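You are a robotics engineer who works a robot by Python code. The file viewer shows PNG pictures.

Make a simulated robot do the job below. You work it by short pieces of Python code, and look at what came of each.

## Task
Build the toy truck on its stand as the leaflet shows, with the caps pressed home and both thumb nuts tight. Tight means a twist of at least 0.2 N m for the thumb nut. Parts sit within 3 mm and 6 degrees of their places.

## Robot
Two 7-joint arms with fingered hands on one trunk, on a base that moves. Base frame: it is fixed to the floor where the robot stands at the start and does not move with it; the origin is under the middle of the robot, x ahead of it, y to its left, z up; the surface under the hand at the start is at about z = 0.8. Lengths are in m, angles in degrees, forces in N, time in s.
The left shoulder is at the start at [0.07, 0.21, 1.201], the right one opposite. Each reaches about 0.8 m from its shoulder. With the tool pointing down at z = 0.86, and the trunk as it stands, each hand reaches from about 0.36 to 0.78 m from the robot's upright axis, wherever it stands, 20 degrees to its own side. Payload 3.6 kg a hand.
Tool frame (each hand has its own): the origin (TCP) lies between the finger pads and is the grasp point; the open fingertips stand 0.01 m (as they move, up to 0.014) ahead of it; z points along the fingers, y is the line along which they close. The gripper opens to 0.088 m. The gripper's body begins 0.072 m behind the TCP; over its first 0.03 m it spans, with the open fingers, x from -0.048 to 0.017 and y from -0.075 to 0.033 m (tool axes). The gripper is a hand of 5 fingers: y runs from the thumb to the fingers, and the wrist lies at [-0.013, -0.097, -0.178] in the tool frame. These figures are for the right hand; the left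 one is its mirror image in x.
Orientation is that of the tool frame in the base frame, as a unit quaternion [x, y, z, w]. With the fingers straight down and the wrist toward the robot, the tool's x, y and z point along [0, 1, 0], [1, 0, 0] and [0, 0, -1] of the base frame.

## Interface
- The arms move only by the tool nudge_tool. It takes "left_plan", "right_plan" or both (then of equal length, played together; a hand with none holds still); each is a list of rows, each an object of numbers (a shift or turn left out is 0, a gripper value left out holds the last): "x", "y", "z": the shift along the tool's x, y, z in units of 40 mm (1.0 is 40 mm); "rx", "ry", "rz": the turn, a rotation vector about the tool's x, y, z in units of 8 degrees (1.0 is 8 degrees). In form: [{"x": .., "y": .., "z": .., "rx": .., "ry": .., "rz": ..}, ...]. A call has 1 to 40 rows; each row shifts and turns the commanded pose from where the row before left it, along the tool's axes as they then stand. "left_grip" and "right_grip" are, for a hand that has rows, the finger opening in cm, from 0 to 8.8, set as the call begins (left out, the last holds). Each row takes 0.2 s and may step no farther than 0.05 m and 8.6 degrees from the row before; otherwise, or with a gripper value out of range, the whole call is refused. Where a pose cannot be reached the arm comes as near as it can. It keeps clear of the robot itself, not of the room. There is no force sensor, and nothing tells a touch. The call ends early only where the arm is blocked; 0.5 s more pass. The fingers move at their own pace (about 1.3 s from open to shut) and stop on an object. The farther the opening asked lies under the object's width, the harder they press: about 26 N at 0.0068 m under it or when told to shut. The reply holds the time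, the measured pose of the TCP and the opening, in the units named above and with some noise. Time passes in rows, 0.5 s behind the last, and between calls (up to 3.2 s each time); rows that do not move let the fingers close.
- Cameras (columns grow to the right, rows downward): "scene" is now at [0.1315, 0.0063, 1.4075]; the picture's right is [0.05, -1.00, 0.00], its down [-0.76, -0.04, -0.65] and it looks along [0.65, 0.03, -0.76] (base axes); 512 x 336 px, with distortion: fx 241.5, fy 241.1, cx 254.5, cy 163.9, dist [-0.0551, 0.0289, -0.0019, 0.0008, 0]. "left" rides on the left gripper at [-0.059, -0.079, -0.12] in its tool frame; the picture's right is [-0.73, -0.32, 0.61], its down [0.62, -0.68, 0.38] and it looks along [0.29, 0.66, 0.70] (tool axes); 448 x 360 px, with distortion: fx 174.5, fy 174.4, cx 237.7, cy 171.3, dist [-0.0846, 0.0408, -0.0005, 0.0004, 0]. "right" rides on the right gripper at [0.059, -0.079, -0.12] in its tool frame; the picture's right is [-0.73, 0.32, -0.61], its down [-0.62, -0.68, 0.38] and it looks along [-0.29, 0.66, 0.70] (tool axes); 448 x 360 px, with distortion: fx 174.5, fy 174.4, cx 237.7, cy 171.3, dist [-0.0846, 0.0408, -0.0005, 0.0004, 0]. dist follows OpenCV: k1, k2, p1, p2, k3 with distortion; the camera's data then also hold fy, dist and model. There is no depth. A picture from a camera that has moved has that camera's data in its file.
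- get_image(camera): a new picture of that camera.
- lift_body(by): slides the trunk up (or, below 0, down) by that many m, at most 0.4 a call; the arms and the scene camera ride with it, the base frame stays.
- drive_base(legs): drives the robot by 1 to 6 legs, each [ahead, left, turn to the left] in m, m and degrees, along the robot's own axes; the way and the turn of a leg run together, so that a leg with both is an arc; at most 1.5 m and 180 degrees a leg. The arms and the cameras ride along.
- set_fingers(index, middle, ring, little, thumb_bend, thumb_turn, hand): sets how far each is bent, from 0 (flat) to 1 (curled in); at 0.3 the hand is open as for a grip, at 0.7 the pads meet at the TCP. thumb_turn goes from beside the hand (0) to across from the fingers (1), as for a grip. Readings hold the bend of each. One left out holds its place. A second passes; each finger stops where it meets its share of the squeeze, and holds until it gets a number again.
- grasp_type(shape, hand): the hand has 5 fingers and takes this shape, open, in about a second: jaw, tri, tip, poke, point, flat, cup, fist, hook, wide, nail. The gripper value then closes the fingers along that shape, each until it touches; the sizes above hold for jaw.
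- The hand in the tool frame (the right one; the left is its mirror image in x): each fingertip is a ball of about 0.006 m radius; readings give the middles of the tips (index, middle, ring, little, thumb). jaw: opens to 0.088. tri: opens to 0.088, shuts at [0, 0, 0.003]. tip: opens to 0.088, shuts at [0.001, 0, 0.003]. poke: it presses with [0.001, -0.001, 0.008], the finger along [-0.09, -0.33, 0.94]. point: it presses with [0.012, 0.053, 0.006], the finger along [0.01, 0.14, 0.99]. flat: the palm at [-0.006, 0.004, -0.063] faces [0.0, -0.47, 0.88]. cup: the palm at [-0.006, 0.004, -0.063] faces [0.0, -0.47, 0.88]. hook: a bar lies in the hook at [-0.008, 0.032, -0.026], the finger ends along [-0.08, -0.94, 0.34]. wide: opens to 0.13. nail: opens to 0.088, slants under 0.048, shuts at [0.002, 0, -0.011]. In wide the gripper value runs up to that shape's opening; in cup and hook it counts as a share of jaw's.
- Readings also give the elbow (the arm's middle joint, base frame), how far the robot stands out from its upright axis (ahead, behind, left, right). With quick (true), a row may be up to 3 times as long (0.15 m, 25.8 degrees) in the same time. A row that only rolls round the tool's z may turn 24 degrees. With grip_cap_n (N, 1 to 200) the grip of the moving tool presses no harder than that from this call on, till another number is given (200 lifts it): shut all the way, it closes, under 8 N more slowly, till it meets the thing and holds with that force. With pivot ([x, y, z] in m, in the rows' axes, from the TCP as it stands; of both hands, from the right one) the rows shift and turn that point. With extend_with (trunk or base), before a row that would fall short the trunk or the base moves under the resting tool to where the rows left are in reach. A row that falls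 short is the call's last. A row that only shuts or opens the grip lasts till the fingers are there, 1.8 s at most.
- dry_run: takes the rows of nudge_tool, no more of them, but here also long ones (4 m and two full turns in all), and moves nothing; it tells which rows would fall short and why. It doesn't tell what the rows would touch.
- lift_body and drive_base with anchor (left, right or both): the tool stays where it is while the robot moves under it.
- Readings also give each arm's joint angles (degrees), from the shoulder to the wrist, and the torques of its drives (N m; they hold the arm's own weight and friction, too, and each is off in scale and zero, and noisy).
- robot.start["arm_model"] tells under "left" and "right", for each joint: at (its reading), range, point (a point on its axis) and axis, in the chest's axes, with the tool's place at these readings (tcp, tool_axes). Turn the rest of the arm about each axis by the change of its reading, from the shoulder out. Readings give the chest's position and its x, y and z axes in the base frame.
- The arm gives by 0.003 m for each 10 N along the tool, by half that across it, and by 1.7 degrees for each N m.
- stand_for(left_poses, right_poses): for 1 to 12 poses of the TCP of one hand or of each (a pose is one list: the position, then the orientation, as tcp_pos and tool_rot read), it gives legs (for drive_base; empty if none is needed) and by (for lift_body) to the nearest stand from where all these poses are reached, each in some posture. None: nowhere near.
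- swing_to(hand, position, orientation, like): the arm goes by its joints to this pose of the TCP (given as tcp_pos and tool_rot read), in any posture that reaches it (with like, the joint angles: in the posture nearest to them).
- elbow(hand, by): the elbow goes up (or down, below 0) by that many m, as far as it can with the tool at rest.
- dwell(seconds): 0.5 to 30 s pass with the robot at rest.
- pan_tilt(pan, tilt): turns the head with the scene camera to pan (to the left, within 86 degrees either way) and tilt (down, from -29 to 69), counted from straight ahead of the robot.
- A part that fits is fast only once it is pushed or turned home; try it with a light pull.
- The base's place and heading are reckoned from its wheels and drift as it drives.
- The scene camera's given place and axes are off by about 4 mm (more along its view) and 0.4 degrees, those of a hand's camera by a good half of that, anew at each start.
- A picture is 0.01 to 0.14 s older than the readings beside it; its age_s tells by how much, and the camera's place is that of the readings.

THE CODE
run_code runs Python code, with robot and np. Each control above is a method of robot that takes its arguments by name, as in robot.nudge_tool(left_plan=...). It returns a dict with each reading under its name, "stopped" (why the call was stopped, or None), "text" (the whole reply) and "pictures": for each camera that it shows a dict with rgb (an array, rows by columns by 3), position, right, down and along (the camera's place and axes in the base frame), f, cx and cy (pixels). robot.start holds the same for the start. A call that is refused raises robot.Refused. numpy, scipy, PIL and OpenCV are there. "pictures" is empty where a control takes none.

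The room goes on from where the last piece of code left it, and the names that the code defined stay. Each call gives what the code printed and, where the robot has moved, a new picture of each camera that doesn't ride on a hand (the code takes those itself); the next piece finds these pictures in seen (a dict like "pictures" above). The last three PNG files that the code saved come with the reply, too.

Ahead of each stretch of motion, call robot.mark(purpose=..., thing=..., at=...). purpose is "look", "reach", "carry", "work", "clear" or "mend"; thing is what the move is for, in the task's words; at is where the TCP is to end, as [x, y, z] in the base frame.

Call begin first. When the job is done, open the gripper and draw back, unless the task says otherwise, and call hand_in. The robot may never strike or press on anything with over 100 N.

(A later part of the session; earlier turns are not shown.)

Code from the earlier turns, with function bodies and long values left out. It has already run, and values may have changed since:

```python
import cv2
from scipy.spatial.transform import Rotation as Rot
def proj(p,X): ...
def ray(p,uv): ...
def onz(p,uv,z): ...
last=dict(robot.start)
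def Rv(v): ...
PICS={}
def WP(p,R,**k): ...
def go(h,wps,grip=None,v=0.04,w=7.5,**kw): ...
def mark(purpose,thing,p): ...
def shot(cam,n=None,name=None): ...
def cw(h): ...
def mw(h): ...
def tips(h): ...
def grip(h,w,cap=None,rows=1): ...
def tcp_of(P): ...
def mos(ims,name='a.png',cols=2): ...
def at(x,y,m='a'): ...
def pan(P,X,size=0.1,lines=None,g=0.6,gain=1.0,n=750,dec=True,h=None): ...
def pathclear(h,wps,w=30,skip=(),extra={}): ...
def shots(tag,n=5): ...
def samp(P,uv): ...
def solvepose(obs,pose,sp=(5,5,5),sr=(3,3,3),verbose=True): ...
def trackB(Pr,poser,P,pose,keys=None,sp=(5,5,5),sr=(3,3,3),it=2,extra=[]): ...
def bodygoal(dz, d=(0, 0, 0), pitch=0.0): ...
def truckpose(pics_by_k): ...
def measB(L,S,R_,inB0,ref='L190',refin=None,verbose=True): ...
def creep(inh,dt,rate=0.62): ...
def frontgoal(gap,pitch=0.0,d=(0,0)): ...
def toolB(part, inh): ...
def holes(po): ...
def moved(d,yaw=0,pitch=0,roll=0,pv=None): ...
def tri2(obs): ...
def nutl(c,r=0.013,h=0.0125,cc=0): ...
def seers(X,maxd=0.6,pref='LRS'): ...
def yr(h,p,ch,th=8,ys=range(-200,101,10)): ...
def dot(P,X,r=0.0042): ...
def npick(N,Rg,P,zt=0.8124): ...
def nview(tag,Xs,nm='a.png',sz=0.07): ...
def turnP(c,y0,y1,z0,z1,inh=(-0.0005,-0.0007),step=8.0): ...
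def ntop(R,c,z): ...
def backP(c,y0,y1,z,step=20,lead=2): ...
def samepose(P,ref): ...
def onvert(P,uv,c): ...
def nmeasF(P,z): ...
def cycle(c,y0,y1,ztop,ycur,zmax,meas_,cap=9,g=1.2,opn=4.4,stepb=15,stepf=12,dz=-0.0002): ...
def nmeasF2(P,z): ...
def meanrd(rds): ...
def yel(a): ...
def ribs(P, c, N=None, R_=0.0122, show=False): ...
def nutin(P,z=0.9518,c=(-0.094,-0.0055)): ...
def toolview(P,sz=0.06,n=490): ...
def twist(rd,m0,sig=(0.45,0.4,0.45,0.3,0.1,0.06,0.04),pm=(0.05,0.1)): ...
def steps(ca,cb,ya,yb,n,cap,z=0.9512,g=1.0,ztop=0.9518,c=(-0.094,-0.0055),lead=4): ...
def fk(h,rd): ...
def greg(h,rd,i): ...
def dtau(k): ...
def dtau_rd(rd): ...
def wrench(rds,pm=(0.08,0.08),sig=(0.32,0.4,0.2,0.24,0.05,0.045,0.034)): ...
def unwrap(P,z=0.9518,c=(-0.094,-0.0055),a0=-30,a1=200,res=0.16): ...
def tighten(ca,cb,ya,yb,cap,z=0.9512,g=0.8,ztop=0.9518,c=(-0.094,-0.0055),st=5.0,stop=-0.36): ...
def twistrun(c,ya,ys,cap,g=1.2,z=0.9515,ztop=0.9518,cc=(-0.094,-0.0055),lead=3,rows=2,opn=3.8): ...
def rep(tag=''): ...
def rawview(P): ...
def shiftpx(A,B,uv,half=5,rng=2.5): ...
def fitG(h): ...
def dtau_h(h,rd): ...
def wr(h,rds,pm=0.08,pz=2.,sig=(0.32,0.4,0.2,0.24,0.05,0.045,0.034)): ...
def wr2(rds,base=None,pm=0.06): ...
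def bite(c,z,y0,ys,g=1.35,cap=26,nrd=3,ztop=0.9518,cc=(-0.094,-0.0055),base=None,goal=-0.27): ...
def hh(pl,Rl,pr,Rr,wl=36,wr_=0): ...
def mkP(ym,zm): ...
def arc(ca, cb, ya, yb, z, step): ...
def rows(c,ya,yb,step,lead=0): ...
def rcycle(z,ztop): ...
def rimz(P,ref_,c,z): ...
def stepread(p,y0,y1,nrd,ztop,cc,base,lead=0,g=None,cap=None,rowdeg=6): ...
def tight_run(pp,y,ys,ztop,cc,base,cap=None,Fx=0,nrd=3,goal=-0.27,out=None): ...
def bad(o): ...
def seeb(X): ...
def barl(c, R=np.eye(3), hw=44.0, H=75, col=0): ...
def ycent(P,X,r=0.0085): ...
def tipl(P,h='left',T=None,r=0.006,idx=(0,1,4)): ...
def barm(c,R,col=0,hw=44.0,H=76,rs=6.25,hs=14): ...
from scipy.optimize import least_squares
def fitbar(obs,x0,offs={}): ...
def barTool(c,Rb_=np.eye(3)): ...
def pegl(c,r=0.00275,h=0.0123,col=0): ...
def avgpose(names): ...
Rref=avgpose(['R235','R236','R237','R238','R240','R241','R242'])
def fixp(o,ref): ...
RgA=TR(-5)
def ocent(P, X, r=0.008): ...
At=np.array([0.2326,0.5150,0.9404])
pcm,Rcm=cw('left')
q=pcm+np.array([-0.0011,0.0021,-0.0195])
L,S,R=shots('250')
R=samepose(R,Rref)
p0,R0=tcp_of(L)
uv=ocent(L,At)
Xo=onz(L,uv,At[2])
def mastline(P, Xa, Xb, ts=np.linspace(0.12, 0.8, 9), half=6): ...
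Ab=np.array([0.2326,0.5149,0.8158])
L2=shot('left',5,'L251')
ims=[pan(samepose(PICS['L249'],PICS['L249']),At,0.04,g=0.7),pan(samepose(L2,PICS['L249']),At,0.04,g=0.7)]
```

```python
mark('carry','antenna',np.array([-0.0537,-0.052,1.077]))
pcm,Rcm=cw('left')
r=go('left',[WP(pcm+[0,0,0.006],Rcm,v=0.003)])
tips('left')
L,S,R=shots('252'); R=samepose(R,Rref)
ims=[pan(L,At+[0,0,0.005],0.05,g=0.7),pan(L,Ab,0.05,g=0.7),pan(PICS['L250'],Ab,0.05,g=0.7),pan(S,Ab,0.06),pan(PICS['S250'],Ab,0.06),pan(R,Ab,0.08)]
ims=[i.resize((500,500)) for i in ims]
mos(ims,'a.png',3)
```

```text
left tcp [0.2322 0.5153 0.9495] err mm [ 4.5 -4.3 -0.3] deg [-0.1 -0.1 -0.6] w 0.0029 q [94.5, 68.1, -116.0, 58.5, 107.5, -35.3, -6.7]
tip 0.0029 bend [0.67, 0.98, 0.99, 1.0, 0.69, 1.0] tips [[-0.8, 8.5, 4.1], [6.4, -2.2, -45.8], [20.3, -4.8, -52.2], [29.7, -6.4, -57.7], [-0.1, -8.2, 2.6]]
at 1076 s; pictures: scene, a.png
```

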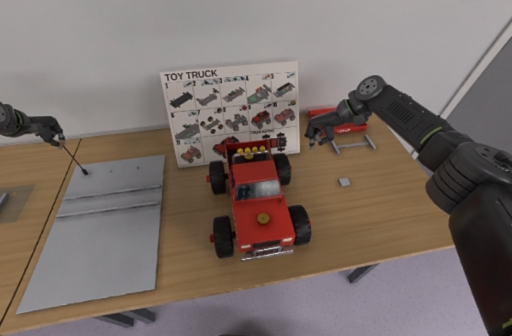

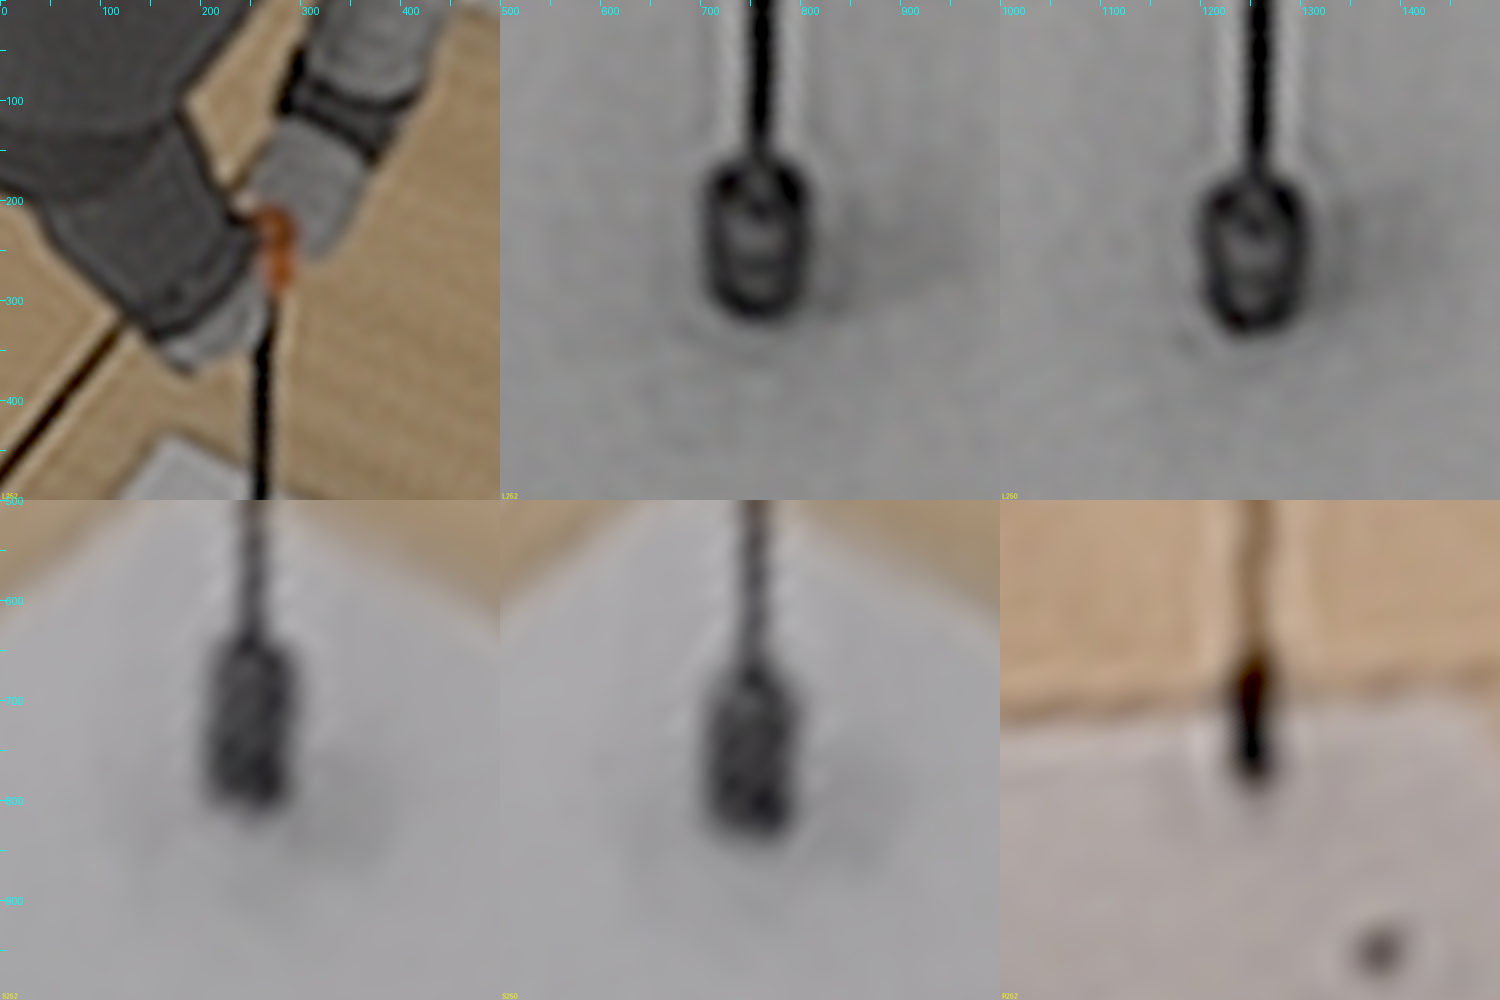

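```python
pcm,Rcm=cw('left')
r=go('left',[WP(pcm+[0,0,0.012],Rcm,v=0.005),WP(pcm+[0,0,0.045],Rcm,v=0.015)])
tips('left')
L,S,R=shots('253'); R=samepose(R,Rref)
Ab2=Ab+[0,0,0.05]
ims=[pan(L,At+[0,0,0.05],0.05,g=0.7,n=500),pan(L,Ab2,0.06,g=0.7,n=500),pan(L,Ab2+[0,0,0.05],0.2,g=0.7,n=500),pan(S,Ab2,0.06,n=500),pan(S,Ab2+[0,0,0.05],0.2,n=500),pan(R,Ab2,0.08,n=500),
     pan(L,Ab-[0,0,0.006],0.04,g=0.7,n=500),pan(S,Ab-[0,0,0.006],0.06,n=500),pan(R,Ab-[0,0,0.006],0.08,n=500)]
mos(ims,'a.png',3)
```

```text
left tcp [0.2336 0.5151 0.9933] err mm [ 5.9 -4.5 -1.5] deg [-0.1 -0.1 -0.6] w 0.003 q [103.0, 69.1, -118.5, 60.2, 105.4, -40.9, -4.9]
tip 0.003 bend [0.67, 0.98, 0.99, 1.0, 0.69, 1.0] tips [[-0.8, 8.5, 4.1], [6.4, -2.2, -45.8], [20.3, -4.8, -52.2], [29.7, -6.4, -57.7], [-0.1, -8.2, 2.6]]
at 1077 s; pictures: scene, a.png
```

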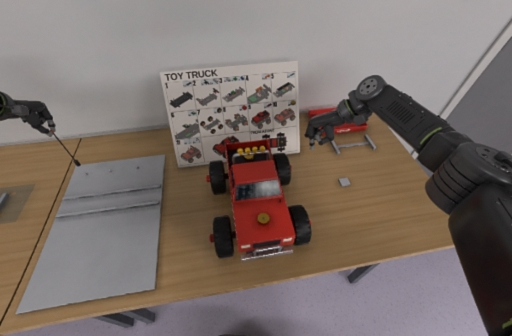

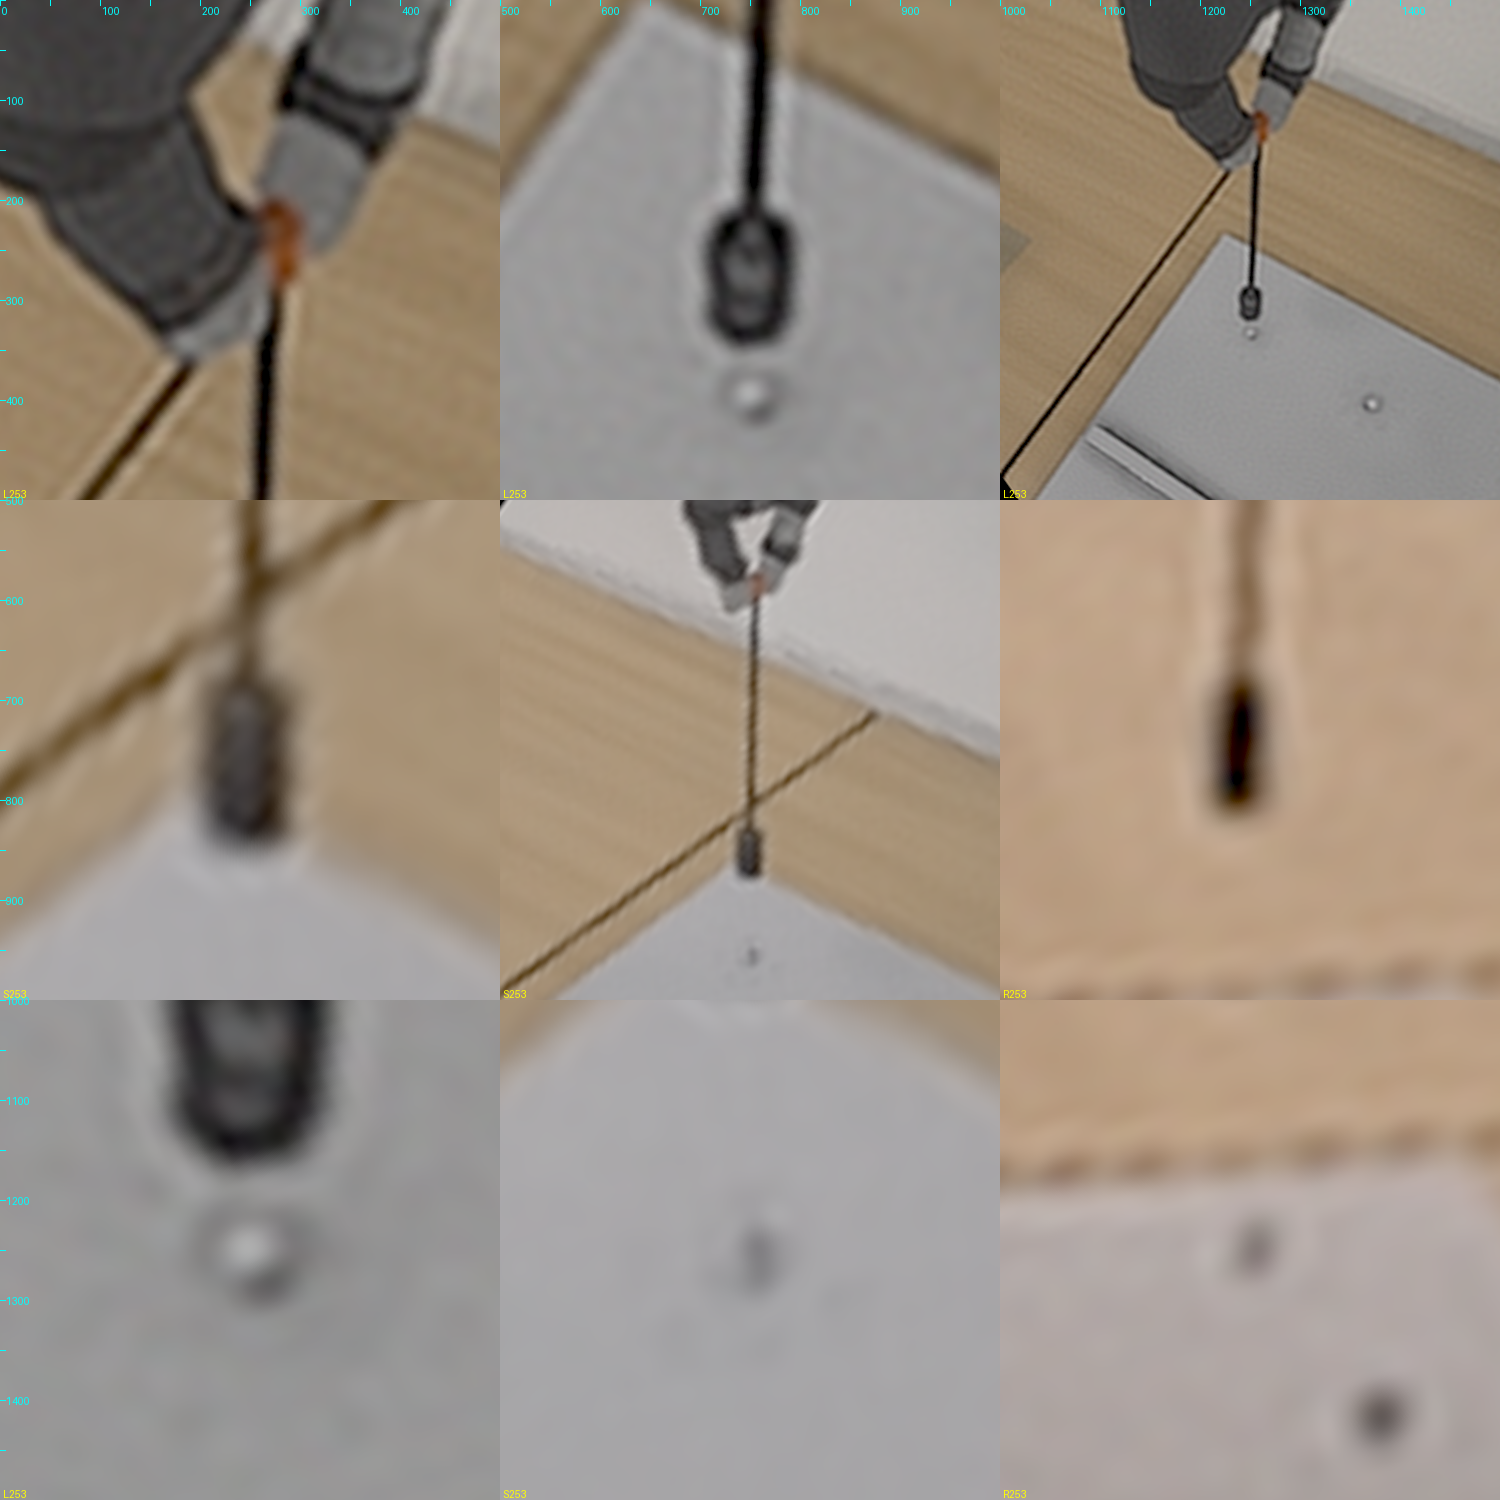

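```python
Xb_,e=tri2([at(747,277,'a'),at(245,765,'a'),at(1238,745,'a')]); print(np.round(Xb_*1e3,1),np.round(e,1))
Xh,e=tri2([at(252,1258,'a'),at(757,1258,'a'),at(1255,1250,'a')]); print(np.round(Xh*1e3,1),np.round(e,1))
p0,R0=tcp_of(L); inA=R0.T@(Xb_-p0); print(np.round(inA*1e3,1), np.round((Xb_-p0)*1e3,1))
Xo=onz(L,at(747,277,'a')[1],p0[2]-0.128); print(np.round((Xo-p0)*1e3,1))
PGt=np.array([-0.0536,-0.0521,0.9472])
dA=np.array([-0.003,-0.0005,-0.1385])
pH=PGt-dA+np.array([0,0.009,0.011])
RpA=RgA
wps=[WP(np.array([0.19,0.47,1.035]),RgA,v=0.025),WP(np.array([0.04,0.32,1.095]),RpA),WP(np.array([-0.045,0.15,1.105]),RpA),WP(pH+[0,0.04,0.006],RpA,v=0.03),WP(pH,RpA,v=0.014)]
go('left',wps,dry=True,v=0.035)
print(pathclear('left',wps,5,skip=('antenna',)))
print(hh(pH,RpA,*mw('right')))
```

```text
[229.5 513.1 866.8] [[-0.1 -0.3]
 [-0.1 -0.1]
 [-0.2  0.1]]
[232.6 514.1 809.6] [[-0.  -0.4]
 [-0.2 -0.1]
 [-0.2  0.1]]
[ -3.1  -5.1 126. ] [  -5.    -2.8 -126.1]
[  -4.7   -2.3 -128. ]
24 rows: every row is in reach
[(187, 'mat', 9), (200, 'mat', 9), (212, 'mat', 9), (223, 'mat', 9), (234, 'mat', 9), (245, 'mat', 9), (256, 'mat', 9), (266, 'mat', 9), (270, 'wRL', 0), (251, 'wRL', 0), (226, 'rbT', 0), (199, 'cab', 0), (174, 'cab', 0), (152, 'cab', 0), (137, 'cab', 0), (126, 'cab', 0), (120, 'cab', 0), (119, 'cab', 1), (118, 'cab', 1), (118, 'cab', 1), (116, 'cab', 1), (114, 'cab', 1), (113, 'cab', 1)]
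173
at 1077 s; pictures: scene
```

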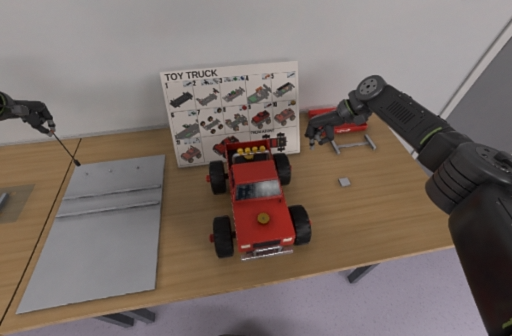

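```python
RpA=Rv([0.45,-1.9,0])@RgA
dA=np.array([-0.0005,-0.0015,-0.1385])
pH=PGt-dA+np.array([0,0.010,0.011])
wps=[WP(np.array([0.19,0.47,1.035]),RgA,v=0.025),WP(np.array([0.04,0.32,1.095]),RpA),WP(np.array([-0.05,0.15,1.105]),RpA),WP(pH+[0,0.04,0.006],RpA,v=0.028),WP(pH,RpA,v=0.012)]
r=go('left',wps,v=0.035)
tips('left')
L,S,R=shots('254'); R=samepose(R,Rref)
p0,R0=tcp_of(L); Xb_=p0+R0@inA; print(np.round(Xb_*1e3,1))
Xc=PGt+[0,0.004,0.008]
ims=[pan(L,Xc,0.06,g=0.7),pan(R,Xc,0.06,g=0.7),pan(S,Xc,0.07,g=0.7),pan(L,Xc+[0,0,0.06],0.18,g=0.7)]
mos(ims,'a.png',2)
```

```text
left tcp [-0.0522 -0.0417  1.0976] err mm [ 0.9 -1.1  0.9] deg [ 0.1  0.2 -0.7] w 0.002 q [133.5, 6.4, -115.8, 117.2, 84.7, -70.4, 116.4]
tip 0.002 bend [0.69, 0.98, 0.99, 1.0, 0.7, 1.0] tips [[-0.7, 7.0, 2.7], [6.4, -2.2, -45.8], [20.3, -4.8, -52.2], [29.7, -6.4, -57.7], [-1.4, -8.0, 2.1]]
[-54.7 -43.2 970.7]
at 1084 s; pictures: scene, a.png
```

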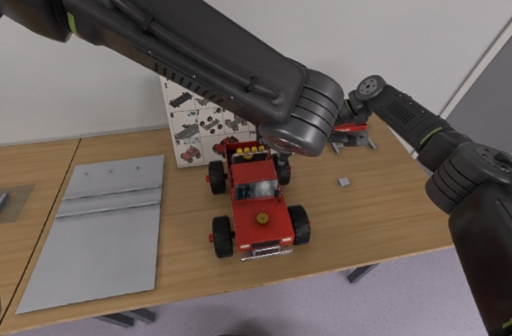

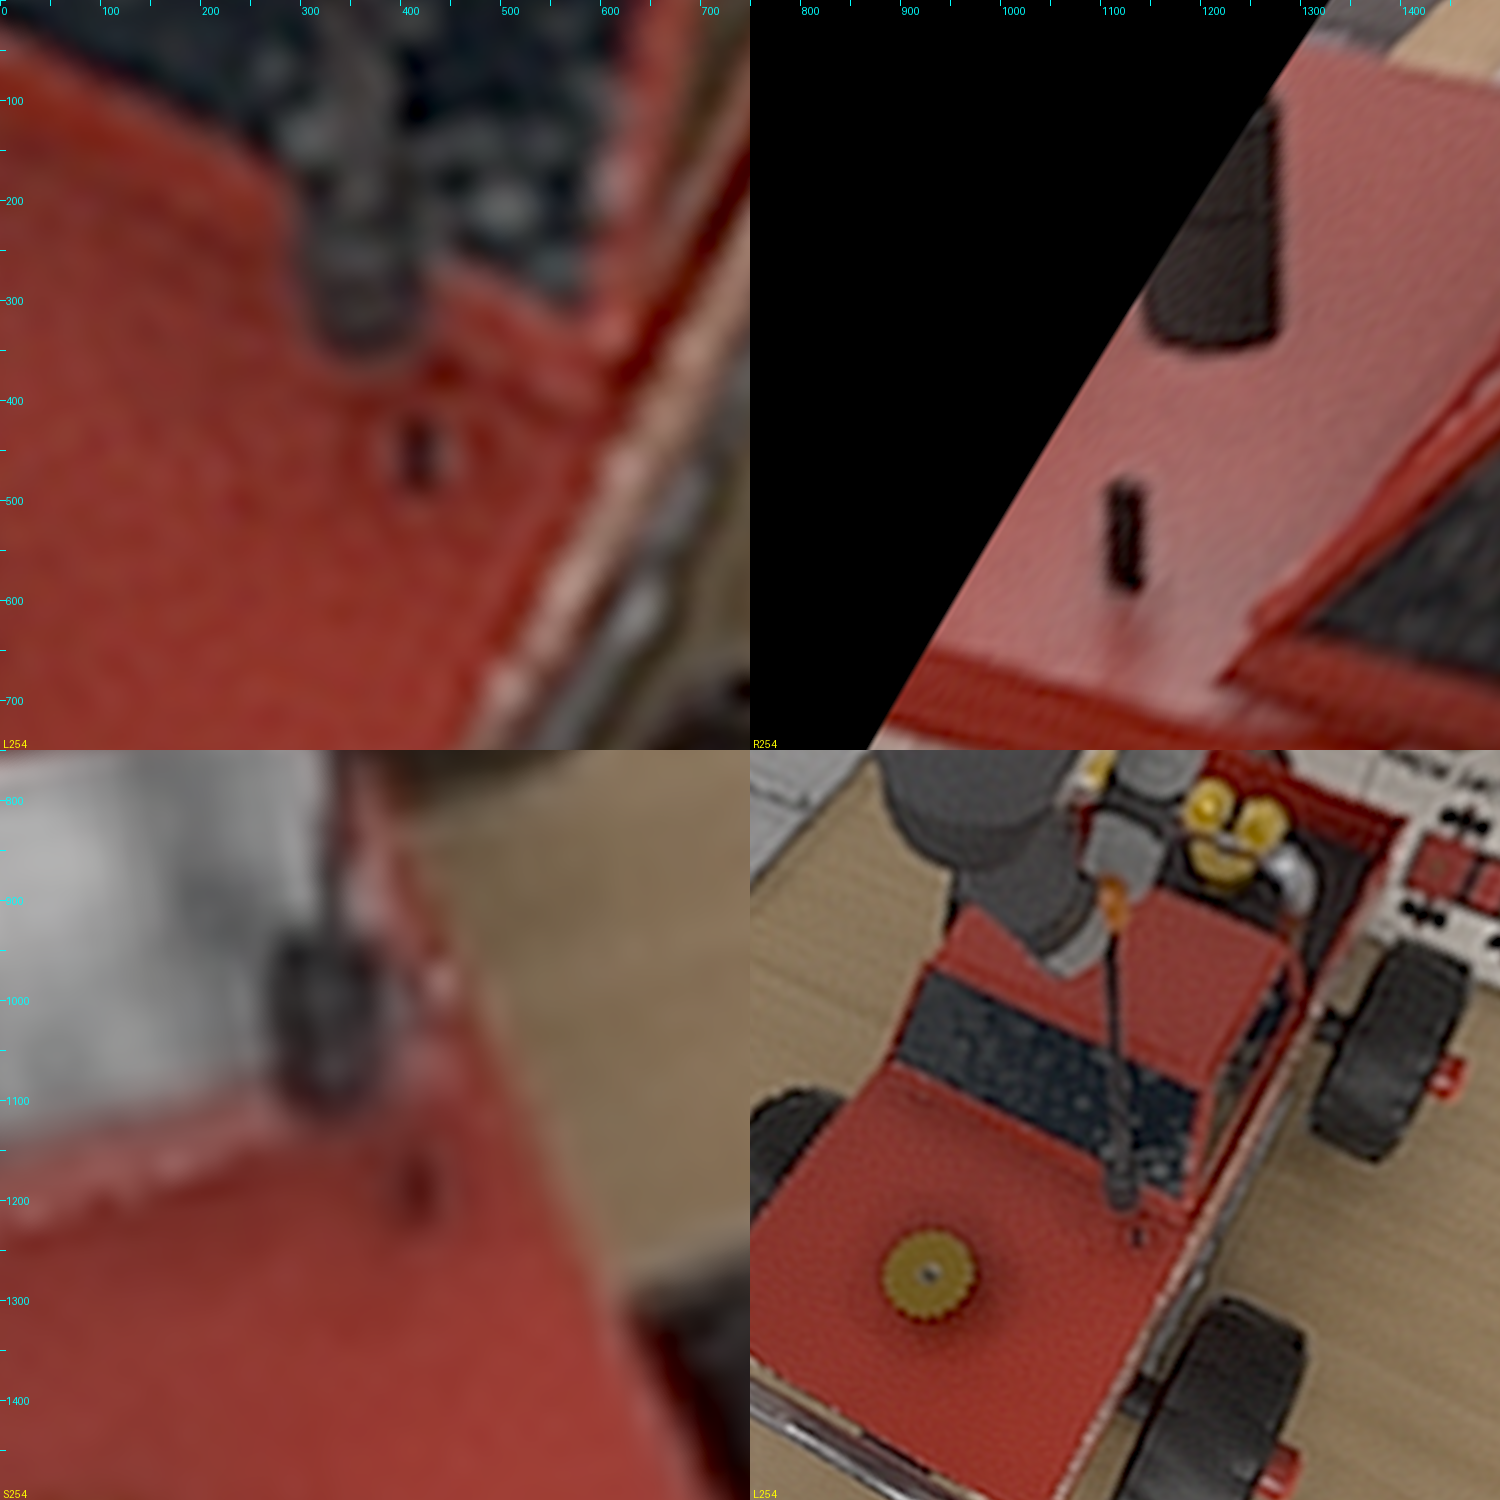

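```python
PGm=np.array([-0.0535,-0.0521,0.9426])
def relpos(pairs,ref,wts):
    # pairs: (peg obs, part obs) in one picture; returns the part's place with each picture shifted so that the peg falls on ref
    def res(x):
        o=[]
        for ((P,uv0),(_,uv1)),w in zip(pairs,wts):
            X=x/1e3
            # work in rays, turned so that the peg's ray meets ref
            d0=ray(P,uv0); d1=ray(P,uv1); t=ref-P['position']; dist=np.linalg.norm(t); t=t/dist
            Rr=Rot.from_rotvec(np.cross(d0,t)).as_matrix(); d=Rr@d1; v=X-P['position']; o+=list(w*1e3*(v-(v@d)*d))
        return o
    s=least_squares(res,ref*1e3+[0,0,15]); return s.x/1e3,np.round(np.linalg.norm(s.fun.reshape(-1,3),axis=1)/wts,2)
pairs=[(at(421,455,'a'),at(362,307,'a')),(at(1125,536,'a'),at(1212.5,319,'a')),(at(416,1188,'a'),at(326,1073,'a'))]
Xs,e=relpos(pairs,PGm,np.array([1,1.5,.5])); print(np.round(Xs*1e3,1),e, np.round((Xs-PGm)*1e3,1))
print(np.round(onz(*pairs[0][0],PGm[2])*1e3,1), np.round(p0*1e3,1), np.round((Xs-p0)*1e3,1))
ims=[pan(L,p0-[0,0,0.01],0.05,g=0.7),pan(PICS['L253'],tcp_of(PICS['L253'])[0]-[0,0,0.01],0.05,g=0.7)]
mos(ims,'b.png',2)
```

```text
[-49.6 -44.6 959.8] [0.61 0.22 0.61] [ 3.9  7.5 17.2]
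[-53.9 -52.5 942.6] [ -53.   -41.7 1096.9] [   3.5   -2.9 -137.1]
at 1084 s; pictures: b.png
```

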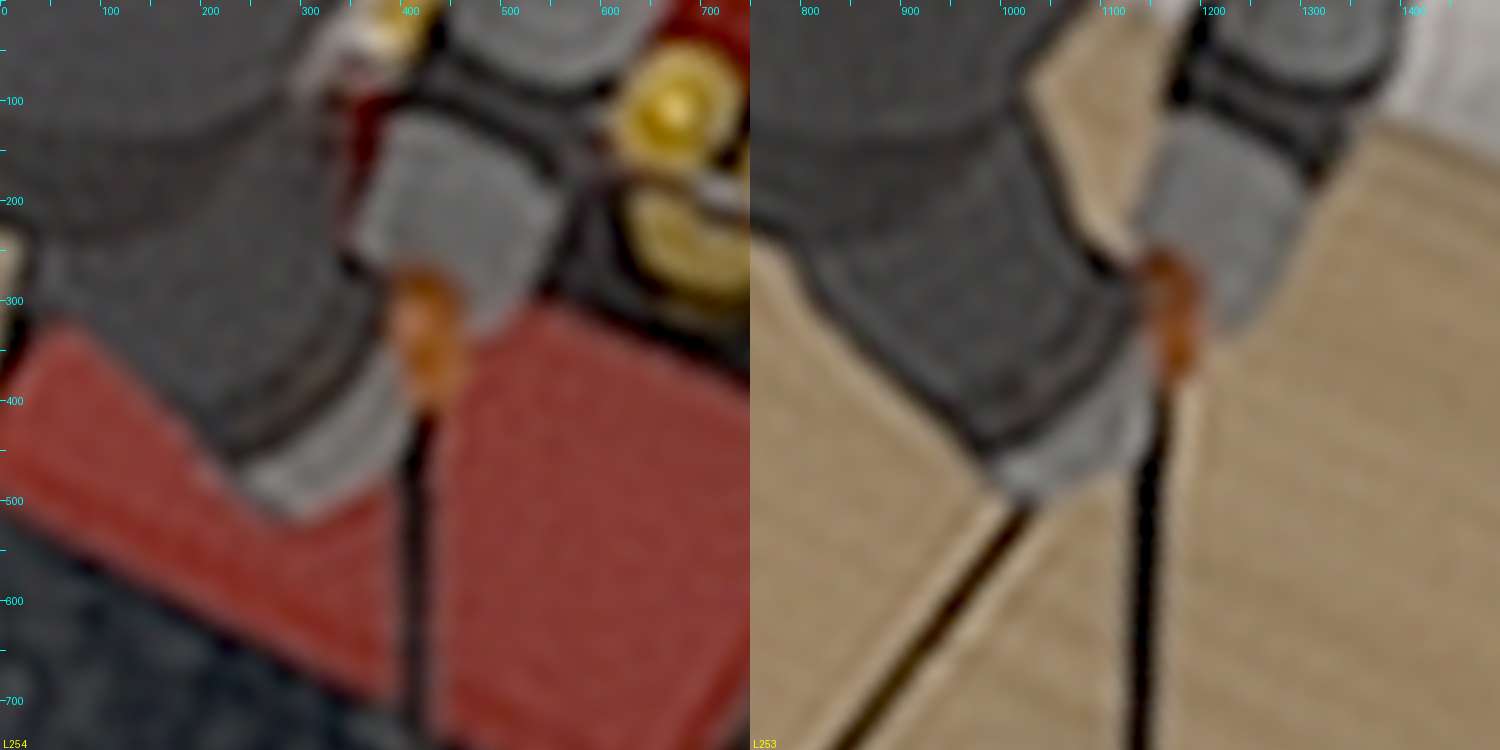

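```python
pcm,Rcm=cw('left')
d=np.array([-0.0039,-0.0072,0])
r=go('left',[WP(pcm+d*0.9+[0,0,-0.006],Rcm,v=0.006),WP(pcm+d+[0,0,-0.010],Rcm,v=0.004)])
tips('left')
L,S,R=shots('255'); R=samepose(R,Rref)
p0,R0=tcp_of(L); print(np.round(p0*1e3,1))
Xc=PGt+[0,0,0.003]
ims=[pan(L,Xc,0.05,g=0.7),pan(R,Xc,0.05,g=0.7),pan(S,Xc,0.06,g=0.7),pan(L,p0-[0,0,0.01],0.05,g=0.7)]
mos(ims,'a.png',2)
```

```text
left tcp [-0.0576 -0.047   1.0844] err mm [-0.6  0.8 -2.3] deg [ 0.2  0.2 -0.7] w 0.002 q [132.3, 4.4, -116.0, 116.9, 83.7, -70.5, 118.5]
tip 0.002 bend [0.69, 0.98, 0.99, 1.0, 0.7, 1.0] tips [[-0.7, 7.0, 2.7], [6.4, -2.2, -45.8], [20.3, -4.8, -52.2], [29.7, -6.4, -57.7], [-1.4, -8.0, 2.1]]
[ -57.8  -47.9 1085.1]
at 1085 s; pictures: scene, a.png
```

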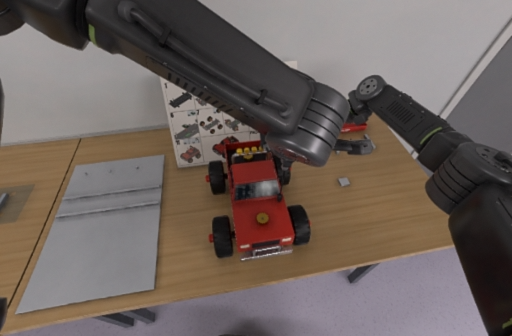

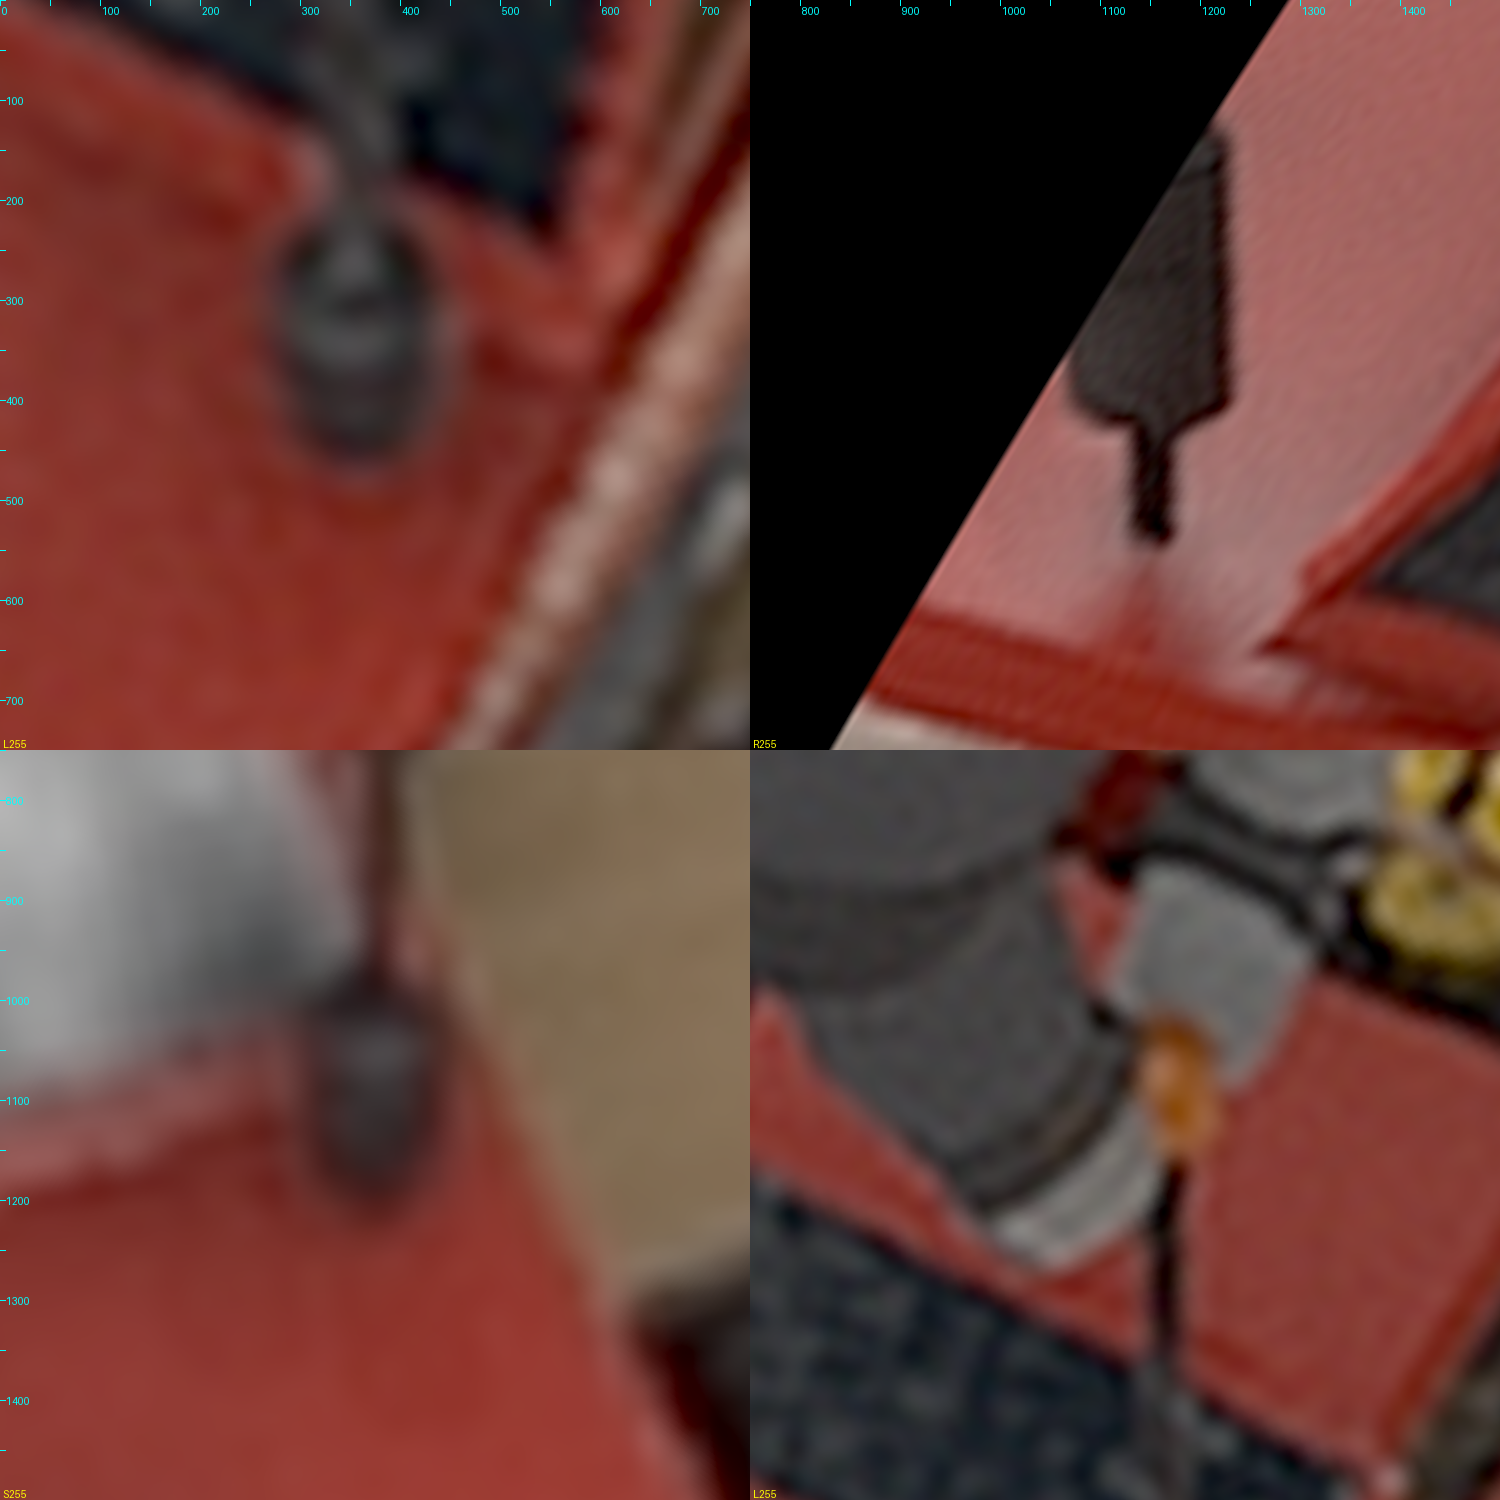

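```python
def ortho(P,c,half=0.05,res=0.00025,z=None):
    g=np.arange(-half,half,res); U,V=np.meshgrid(g,g,indexing='ij')
    W=np.c_[c[0]+U.ravel(),c[1]+V.ravel(),np.full(U.size,c[2])]
    uv=proj(P,W).reshape(U.shape+(2,)).astype(np.float32)
    return cv2.remap(np.asarray(P['rgb'],np.float32),uv[...,0],uv[...,1],cv2.INTER_CUBIC)
def nutc(P,c=np.array([-0.094,-0.0055,0.952])):
    a=ortho(P,c,0.022); s=(a[...,1]-a[...,2])/(a.sum(2)+30); w=np.clip((s-0.4*np.percentile(s,90))/(0.3*np.percentile(s,90)),0,1)
    g=np.arange(-0.022,0.022,0.00025); U,V=np.meshgrid(g,g,indexing='ij'); return np.array([(w*U).sum(),(w*V).sum()])/w.sum()*1e3
for n in ('L254','L255','S254','S255'): print(n,np.round(nutc(PICS[n]),2))
sL=onz(*at(358,392,'a'),0.948); sS=onz(*at(372,1155,'a'),0.948); print(np.round(sL*1e3,1),np.round(sS*1e3,1))
print(np.round(onz(*pairs[0][0],PGm[2])*1e3,1),np.round(onz(*pairs[2][0],PGm[2])*1e3,1))
```

```text
L254 [-1.44  0.45]
L255 [-1.41  0.61]
S254 [-2.52  1.83]
S255 [-2.25  1.87]
[-54.4 -51.2 948. ] [-54.9 -51.3 948. ]
[-53.9 -52.5 942.6] [-54.  -52.1 942.6]
at 1085 s; pictures: none, as the robot has not moved
```

```python
F00=wr('left',last)[0]
pcm,Rcm=cw('left')
d=np.array([0.0008,-0.0013,0])
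r=go('left',[WP(pcm+d,Rcm,v=0.0009),WP(pcm+d+[0,0,-0.0045],Rcm,v=0.0015)])
tips('left'); print(np.round(wr('left',last)[0]-F00,1))
L,S,R=shots('256'); R=samepose(R,Rref)
p0,R0=tcp_of(L); print(np.round(p0*1e3,1))
ims=[pan(L,Xc,0.05,g=0.7),pan(R,Xc,0.05,g=0.7),pan(S,Xc,0.06,g=0.7),pan(L,p0-[0,0,0.01],0.05,g=0.7)]
mos(ims,'a.png',2)
```

```text
left tcp [-0.0574 -0.0498  1.0808] err mm [-1.2 -0.7 -1.4] deg [ 0.1  0.3 -0.7] w 0.0012 q [132.6, 3.5, -117.0, 116.5, 83.6, -69.3, 119.0]
tip 0.0012 bend [0.68, 0.97, 0.99, 1.0, 0.69, 1.0] tips [[-1.5, 7.1, 4.4], [6.7, -2.3, -45.2], [21.1, -4.9, -50.9], [29.8, -6.2, -55.2], [-1.4, -8.0, 2.1]]
[-0.4  0.3  0.4]
[ -57.5  -50.3 1080.9]
at 1086 s; pictures: scene, a.png
```

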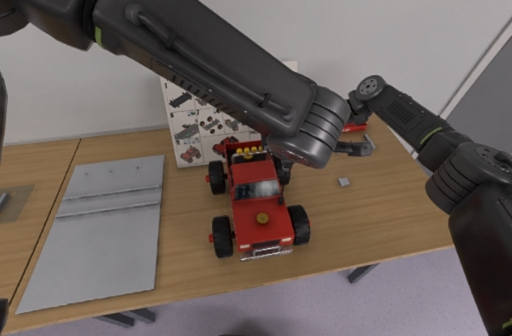

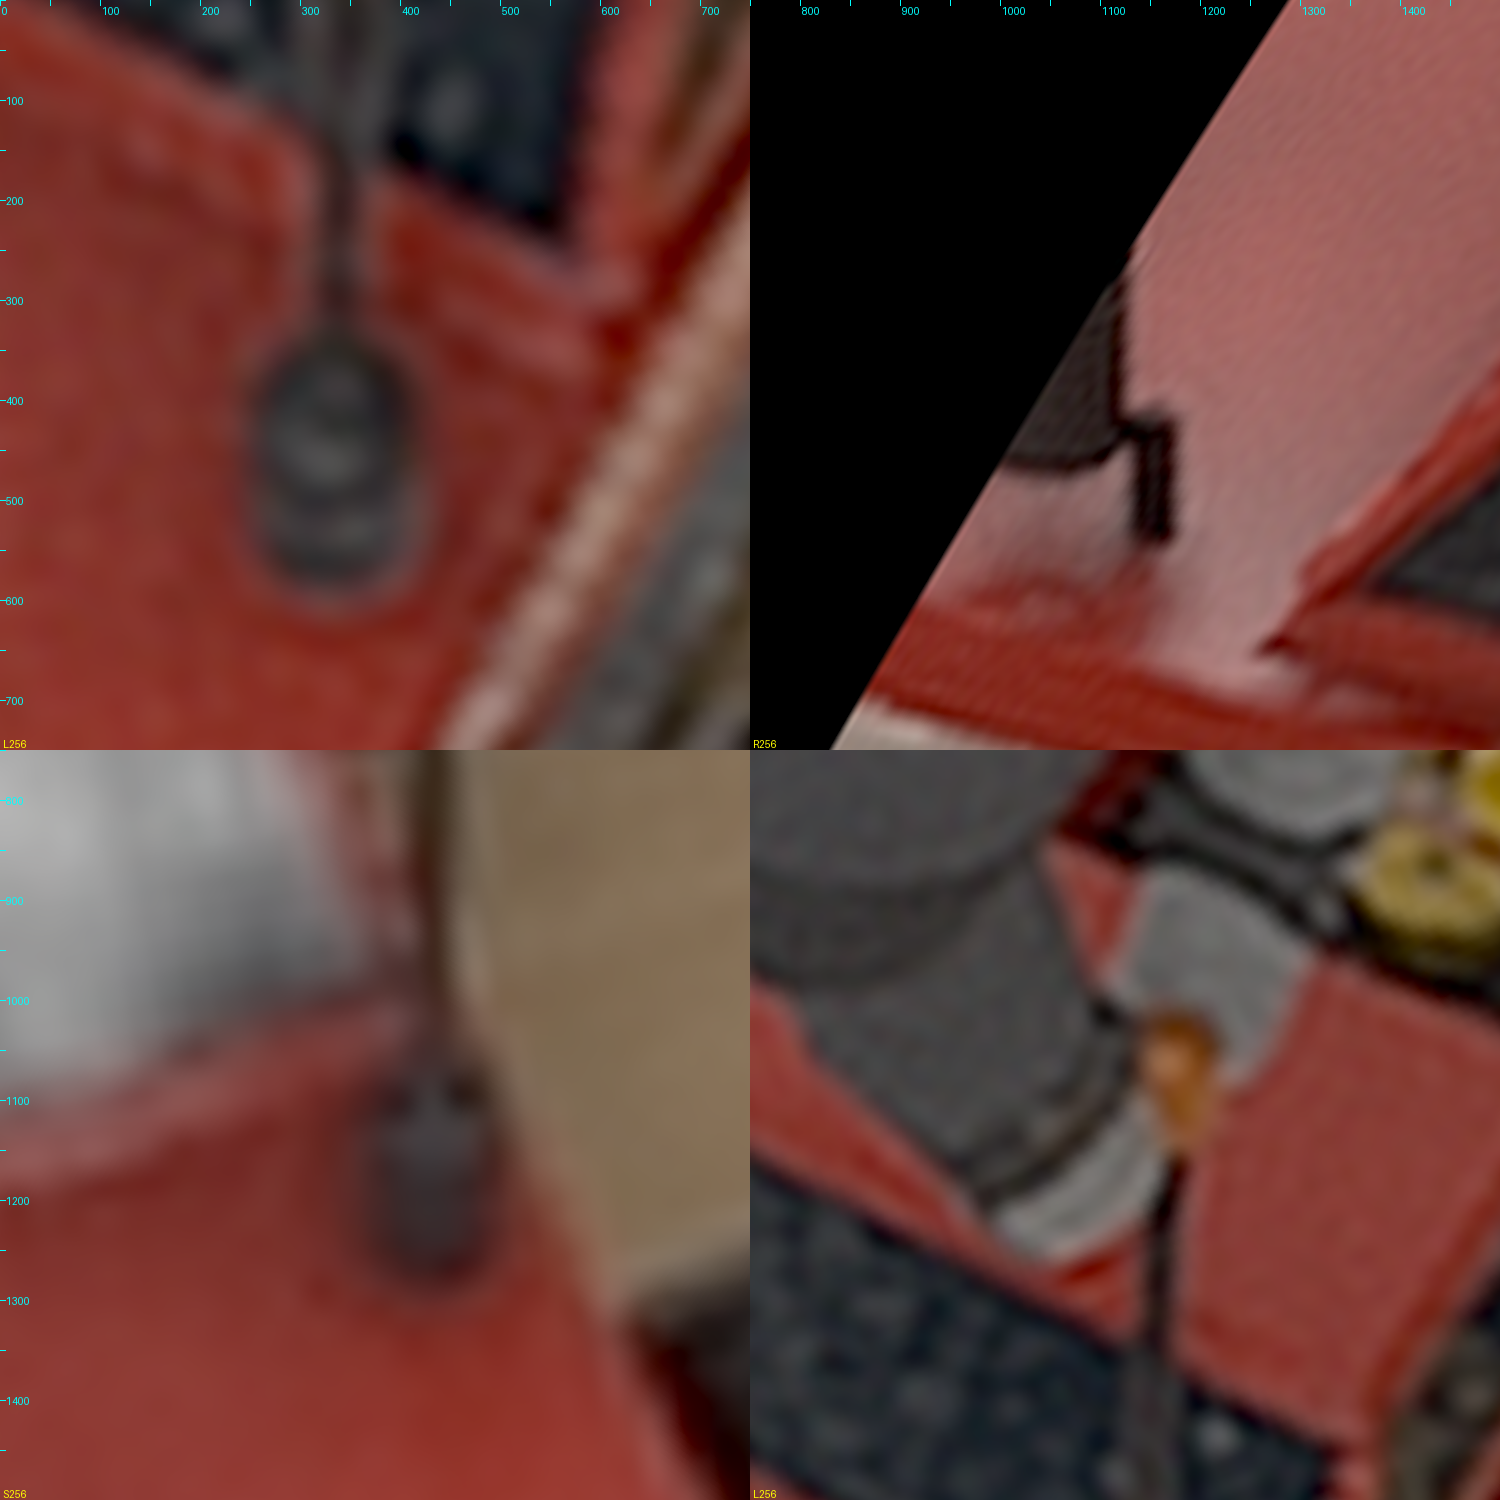

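```python
for n in ('L256','S256'): print(n,np.round(nutc(PICS[n]),2))
def pegobs(P,ref,oref):
    # where the peg's middle lies in picture P, from an earlier picture (ref) in which it was seen, registered on the front nut
    X=onz(*oref,PGm[2]); X[:2]+=(nutc(P)-nutc(ref))/1e3; return (P,proj(P,X).ravel())
pgR=pairs[1][0][1]; oL0=pairs[0][0]; oS0=pairs[2][0]
def basepos(oL,oR,oS,w=(1,1.5,.5)):
    prs=[(pegobs(oL[0],PICS['L254'],oL0),oL),((oR[0],pgR),oR),(pegobs(oS[0],PICS['S254'],oS0),oS)]
    Xs,e=relpos(prs,PGm,np.array(w)); return np.round((Xs-PGm-[0,0,0.0046])*1e3,2),e
print(basepos(at(331,525,'a'),at(1042,435,'a'),at(430,1235,'a')))
```

```text
L256 [-1.59  0.46]
S256 [-2.49  1.84]
(array([-7.98, -0.94, -3.05]), array([0.38, 0.14, 0.86]))
at 1086 s; pictures: none, as the robot has not moved
```

```python
mark('mend','antenna',np.array([-0.0495,-0.0495,1.076]))
pcm,Rcm=cw('left')
d=np.array([0.0081,0.0008,0])
r=go('left',[WP(pcm+[0,0,0.008],Rcm,v=0.008),WP(pcm+d+[0,0,0.011],Rcm,v=0.009),WP(pcm+d+[0,0,0.0052],Rcm,v=0.003)])
tips('left')
L,S,R=shots('257'); R=samepose(R,Rref)
p0,R0=tcp_of(L); print(np.round(p0*1e3,1))
ims=[pan(L,Xc,0.05,g=0.7),pan(R,Xc,0.05,g=0.7),pan(S,Xc,0.06,g=0.7),pan(L,p0-[0,0,0.01],0.05,g=0.7)]
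mos(ims,'a.png',2)
```

```text
left tcp [-0.0489 -0.0494  1.087 ] err mm [-0.8 -1.1 -0.4] deg [ 0.1  0.2 -0.7] w 0.001 q [132.6, 4.5, -117.0, 115.6, 83.9, -69.3, 117.0]
tip 0.001 bend [0.68, 0.97, 0.99, 1.0, 0.69, 1.0] tips [[-1.5, 7.1, 4.4], [6.7, -2.3, -45.2], [21.1, -4.9, -50.9], [29.8, -6.2, -55.2], [-1.4, -8.0, 2.1]]
[ -49.1  -49.  1086.9]
at 1087 s; pictures: scene, a.png
```

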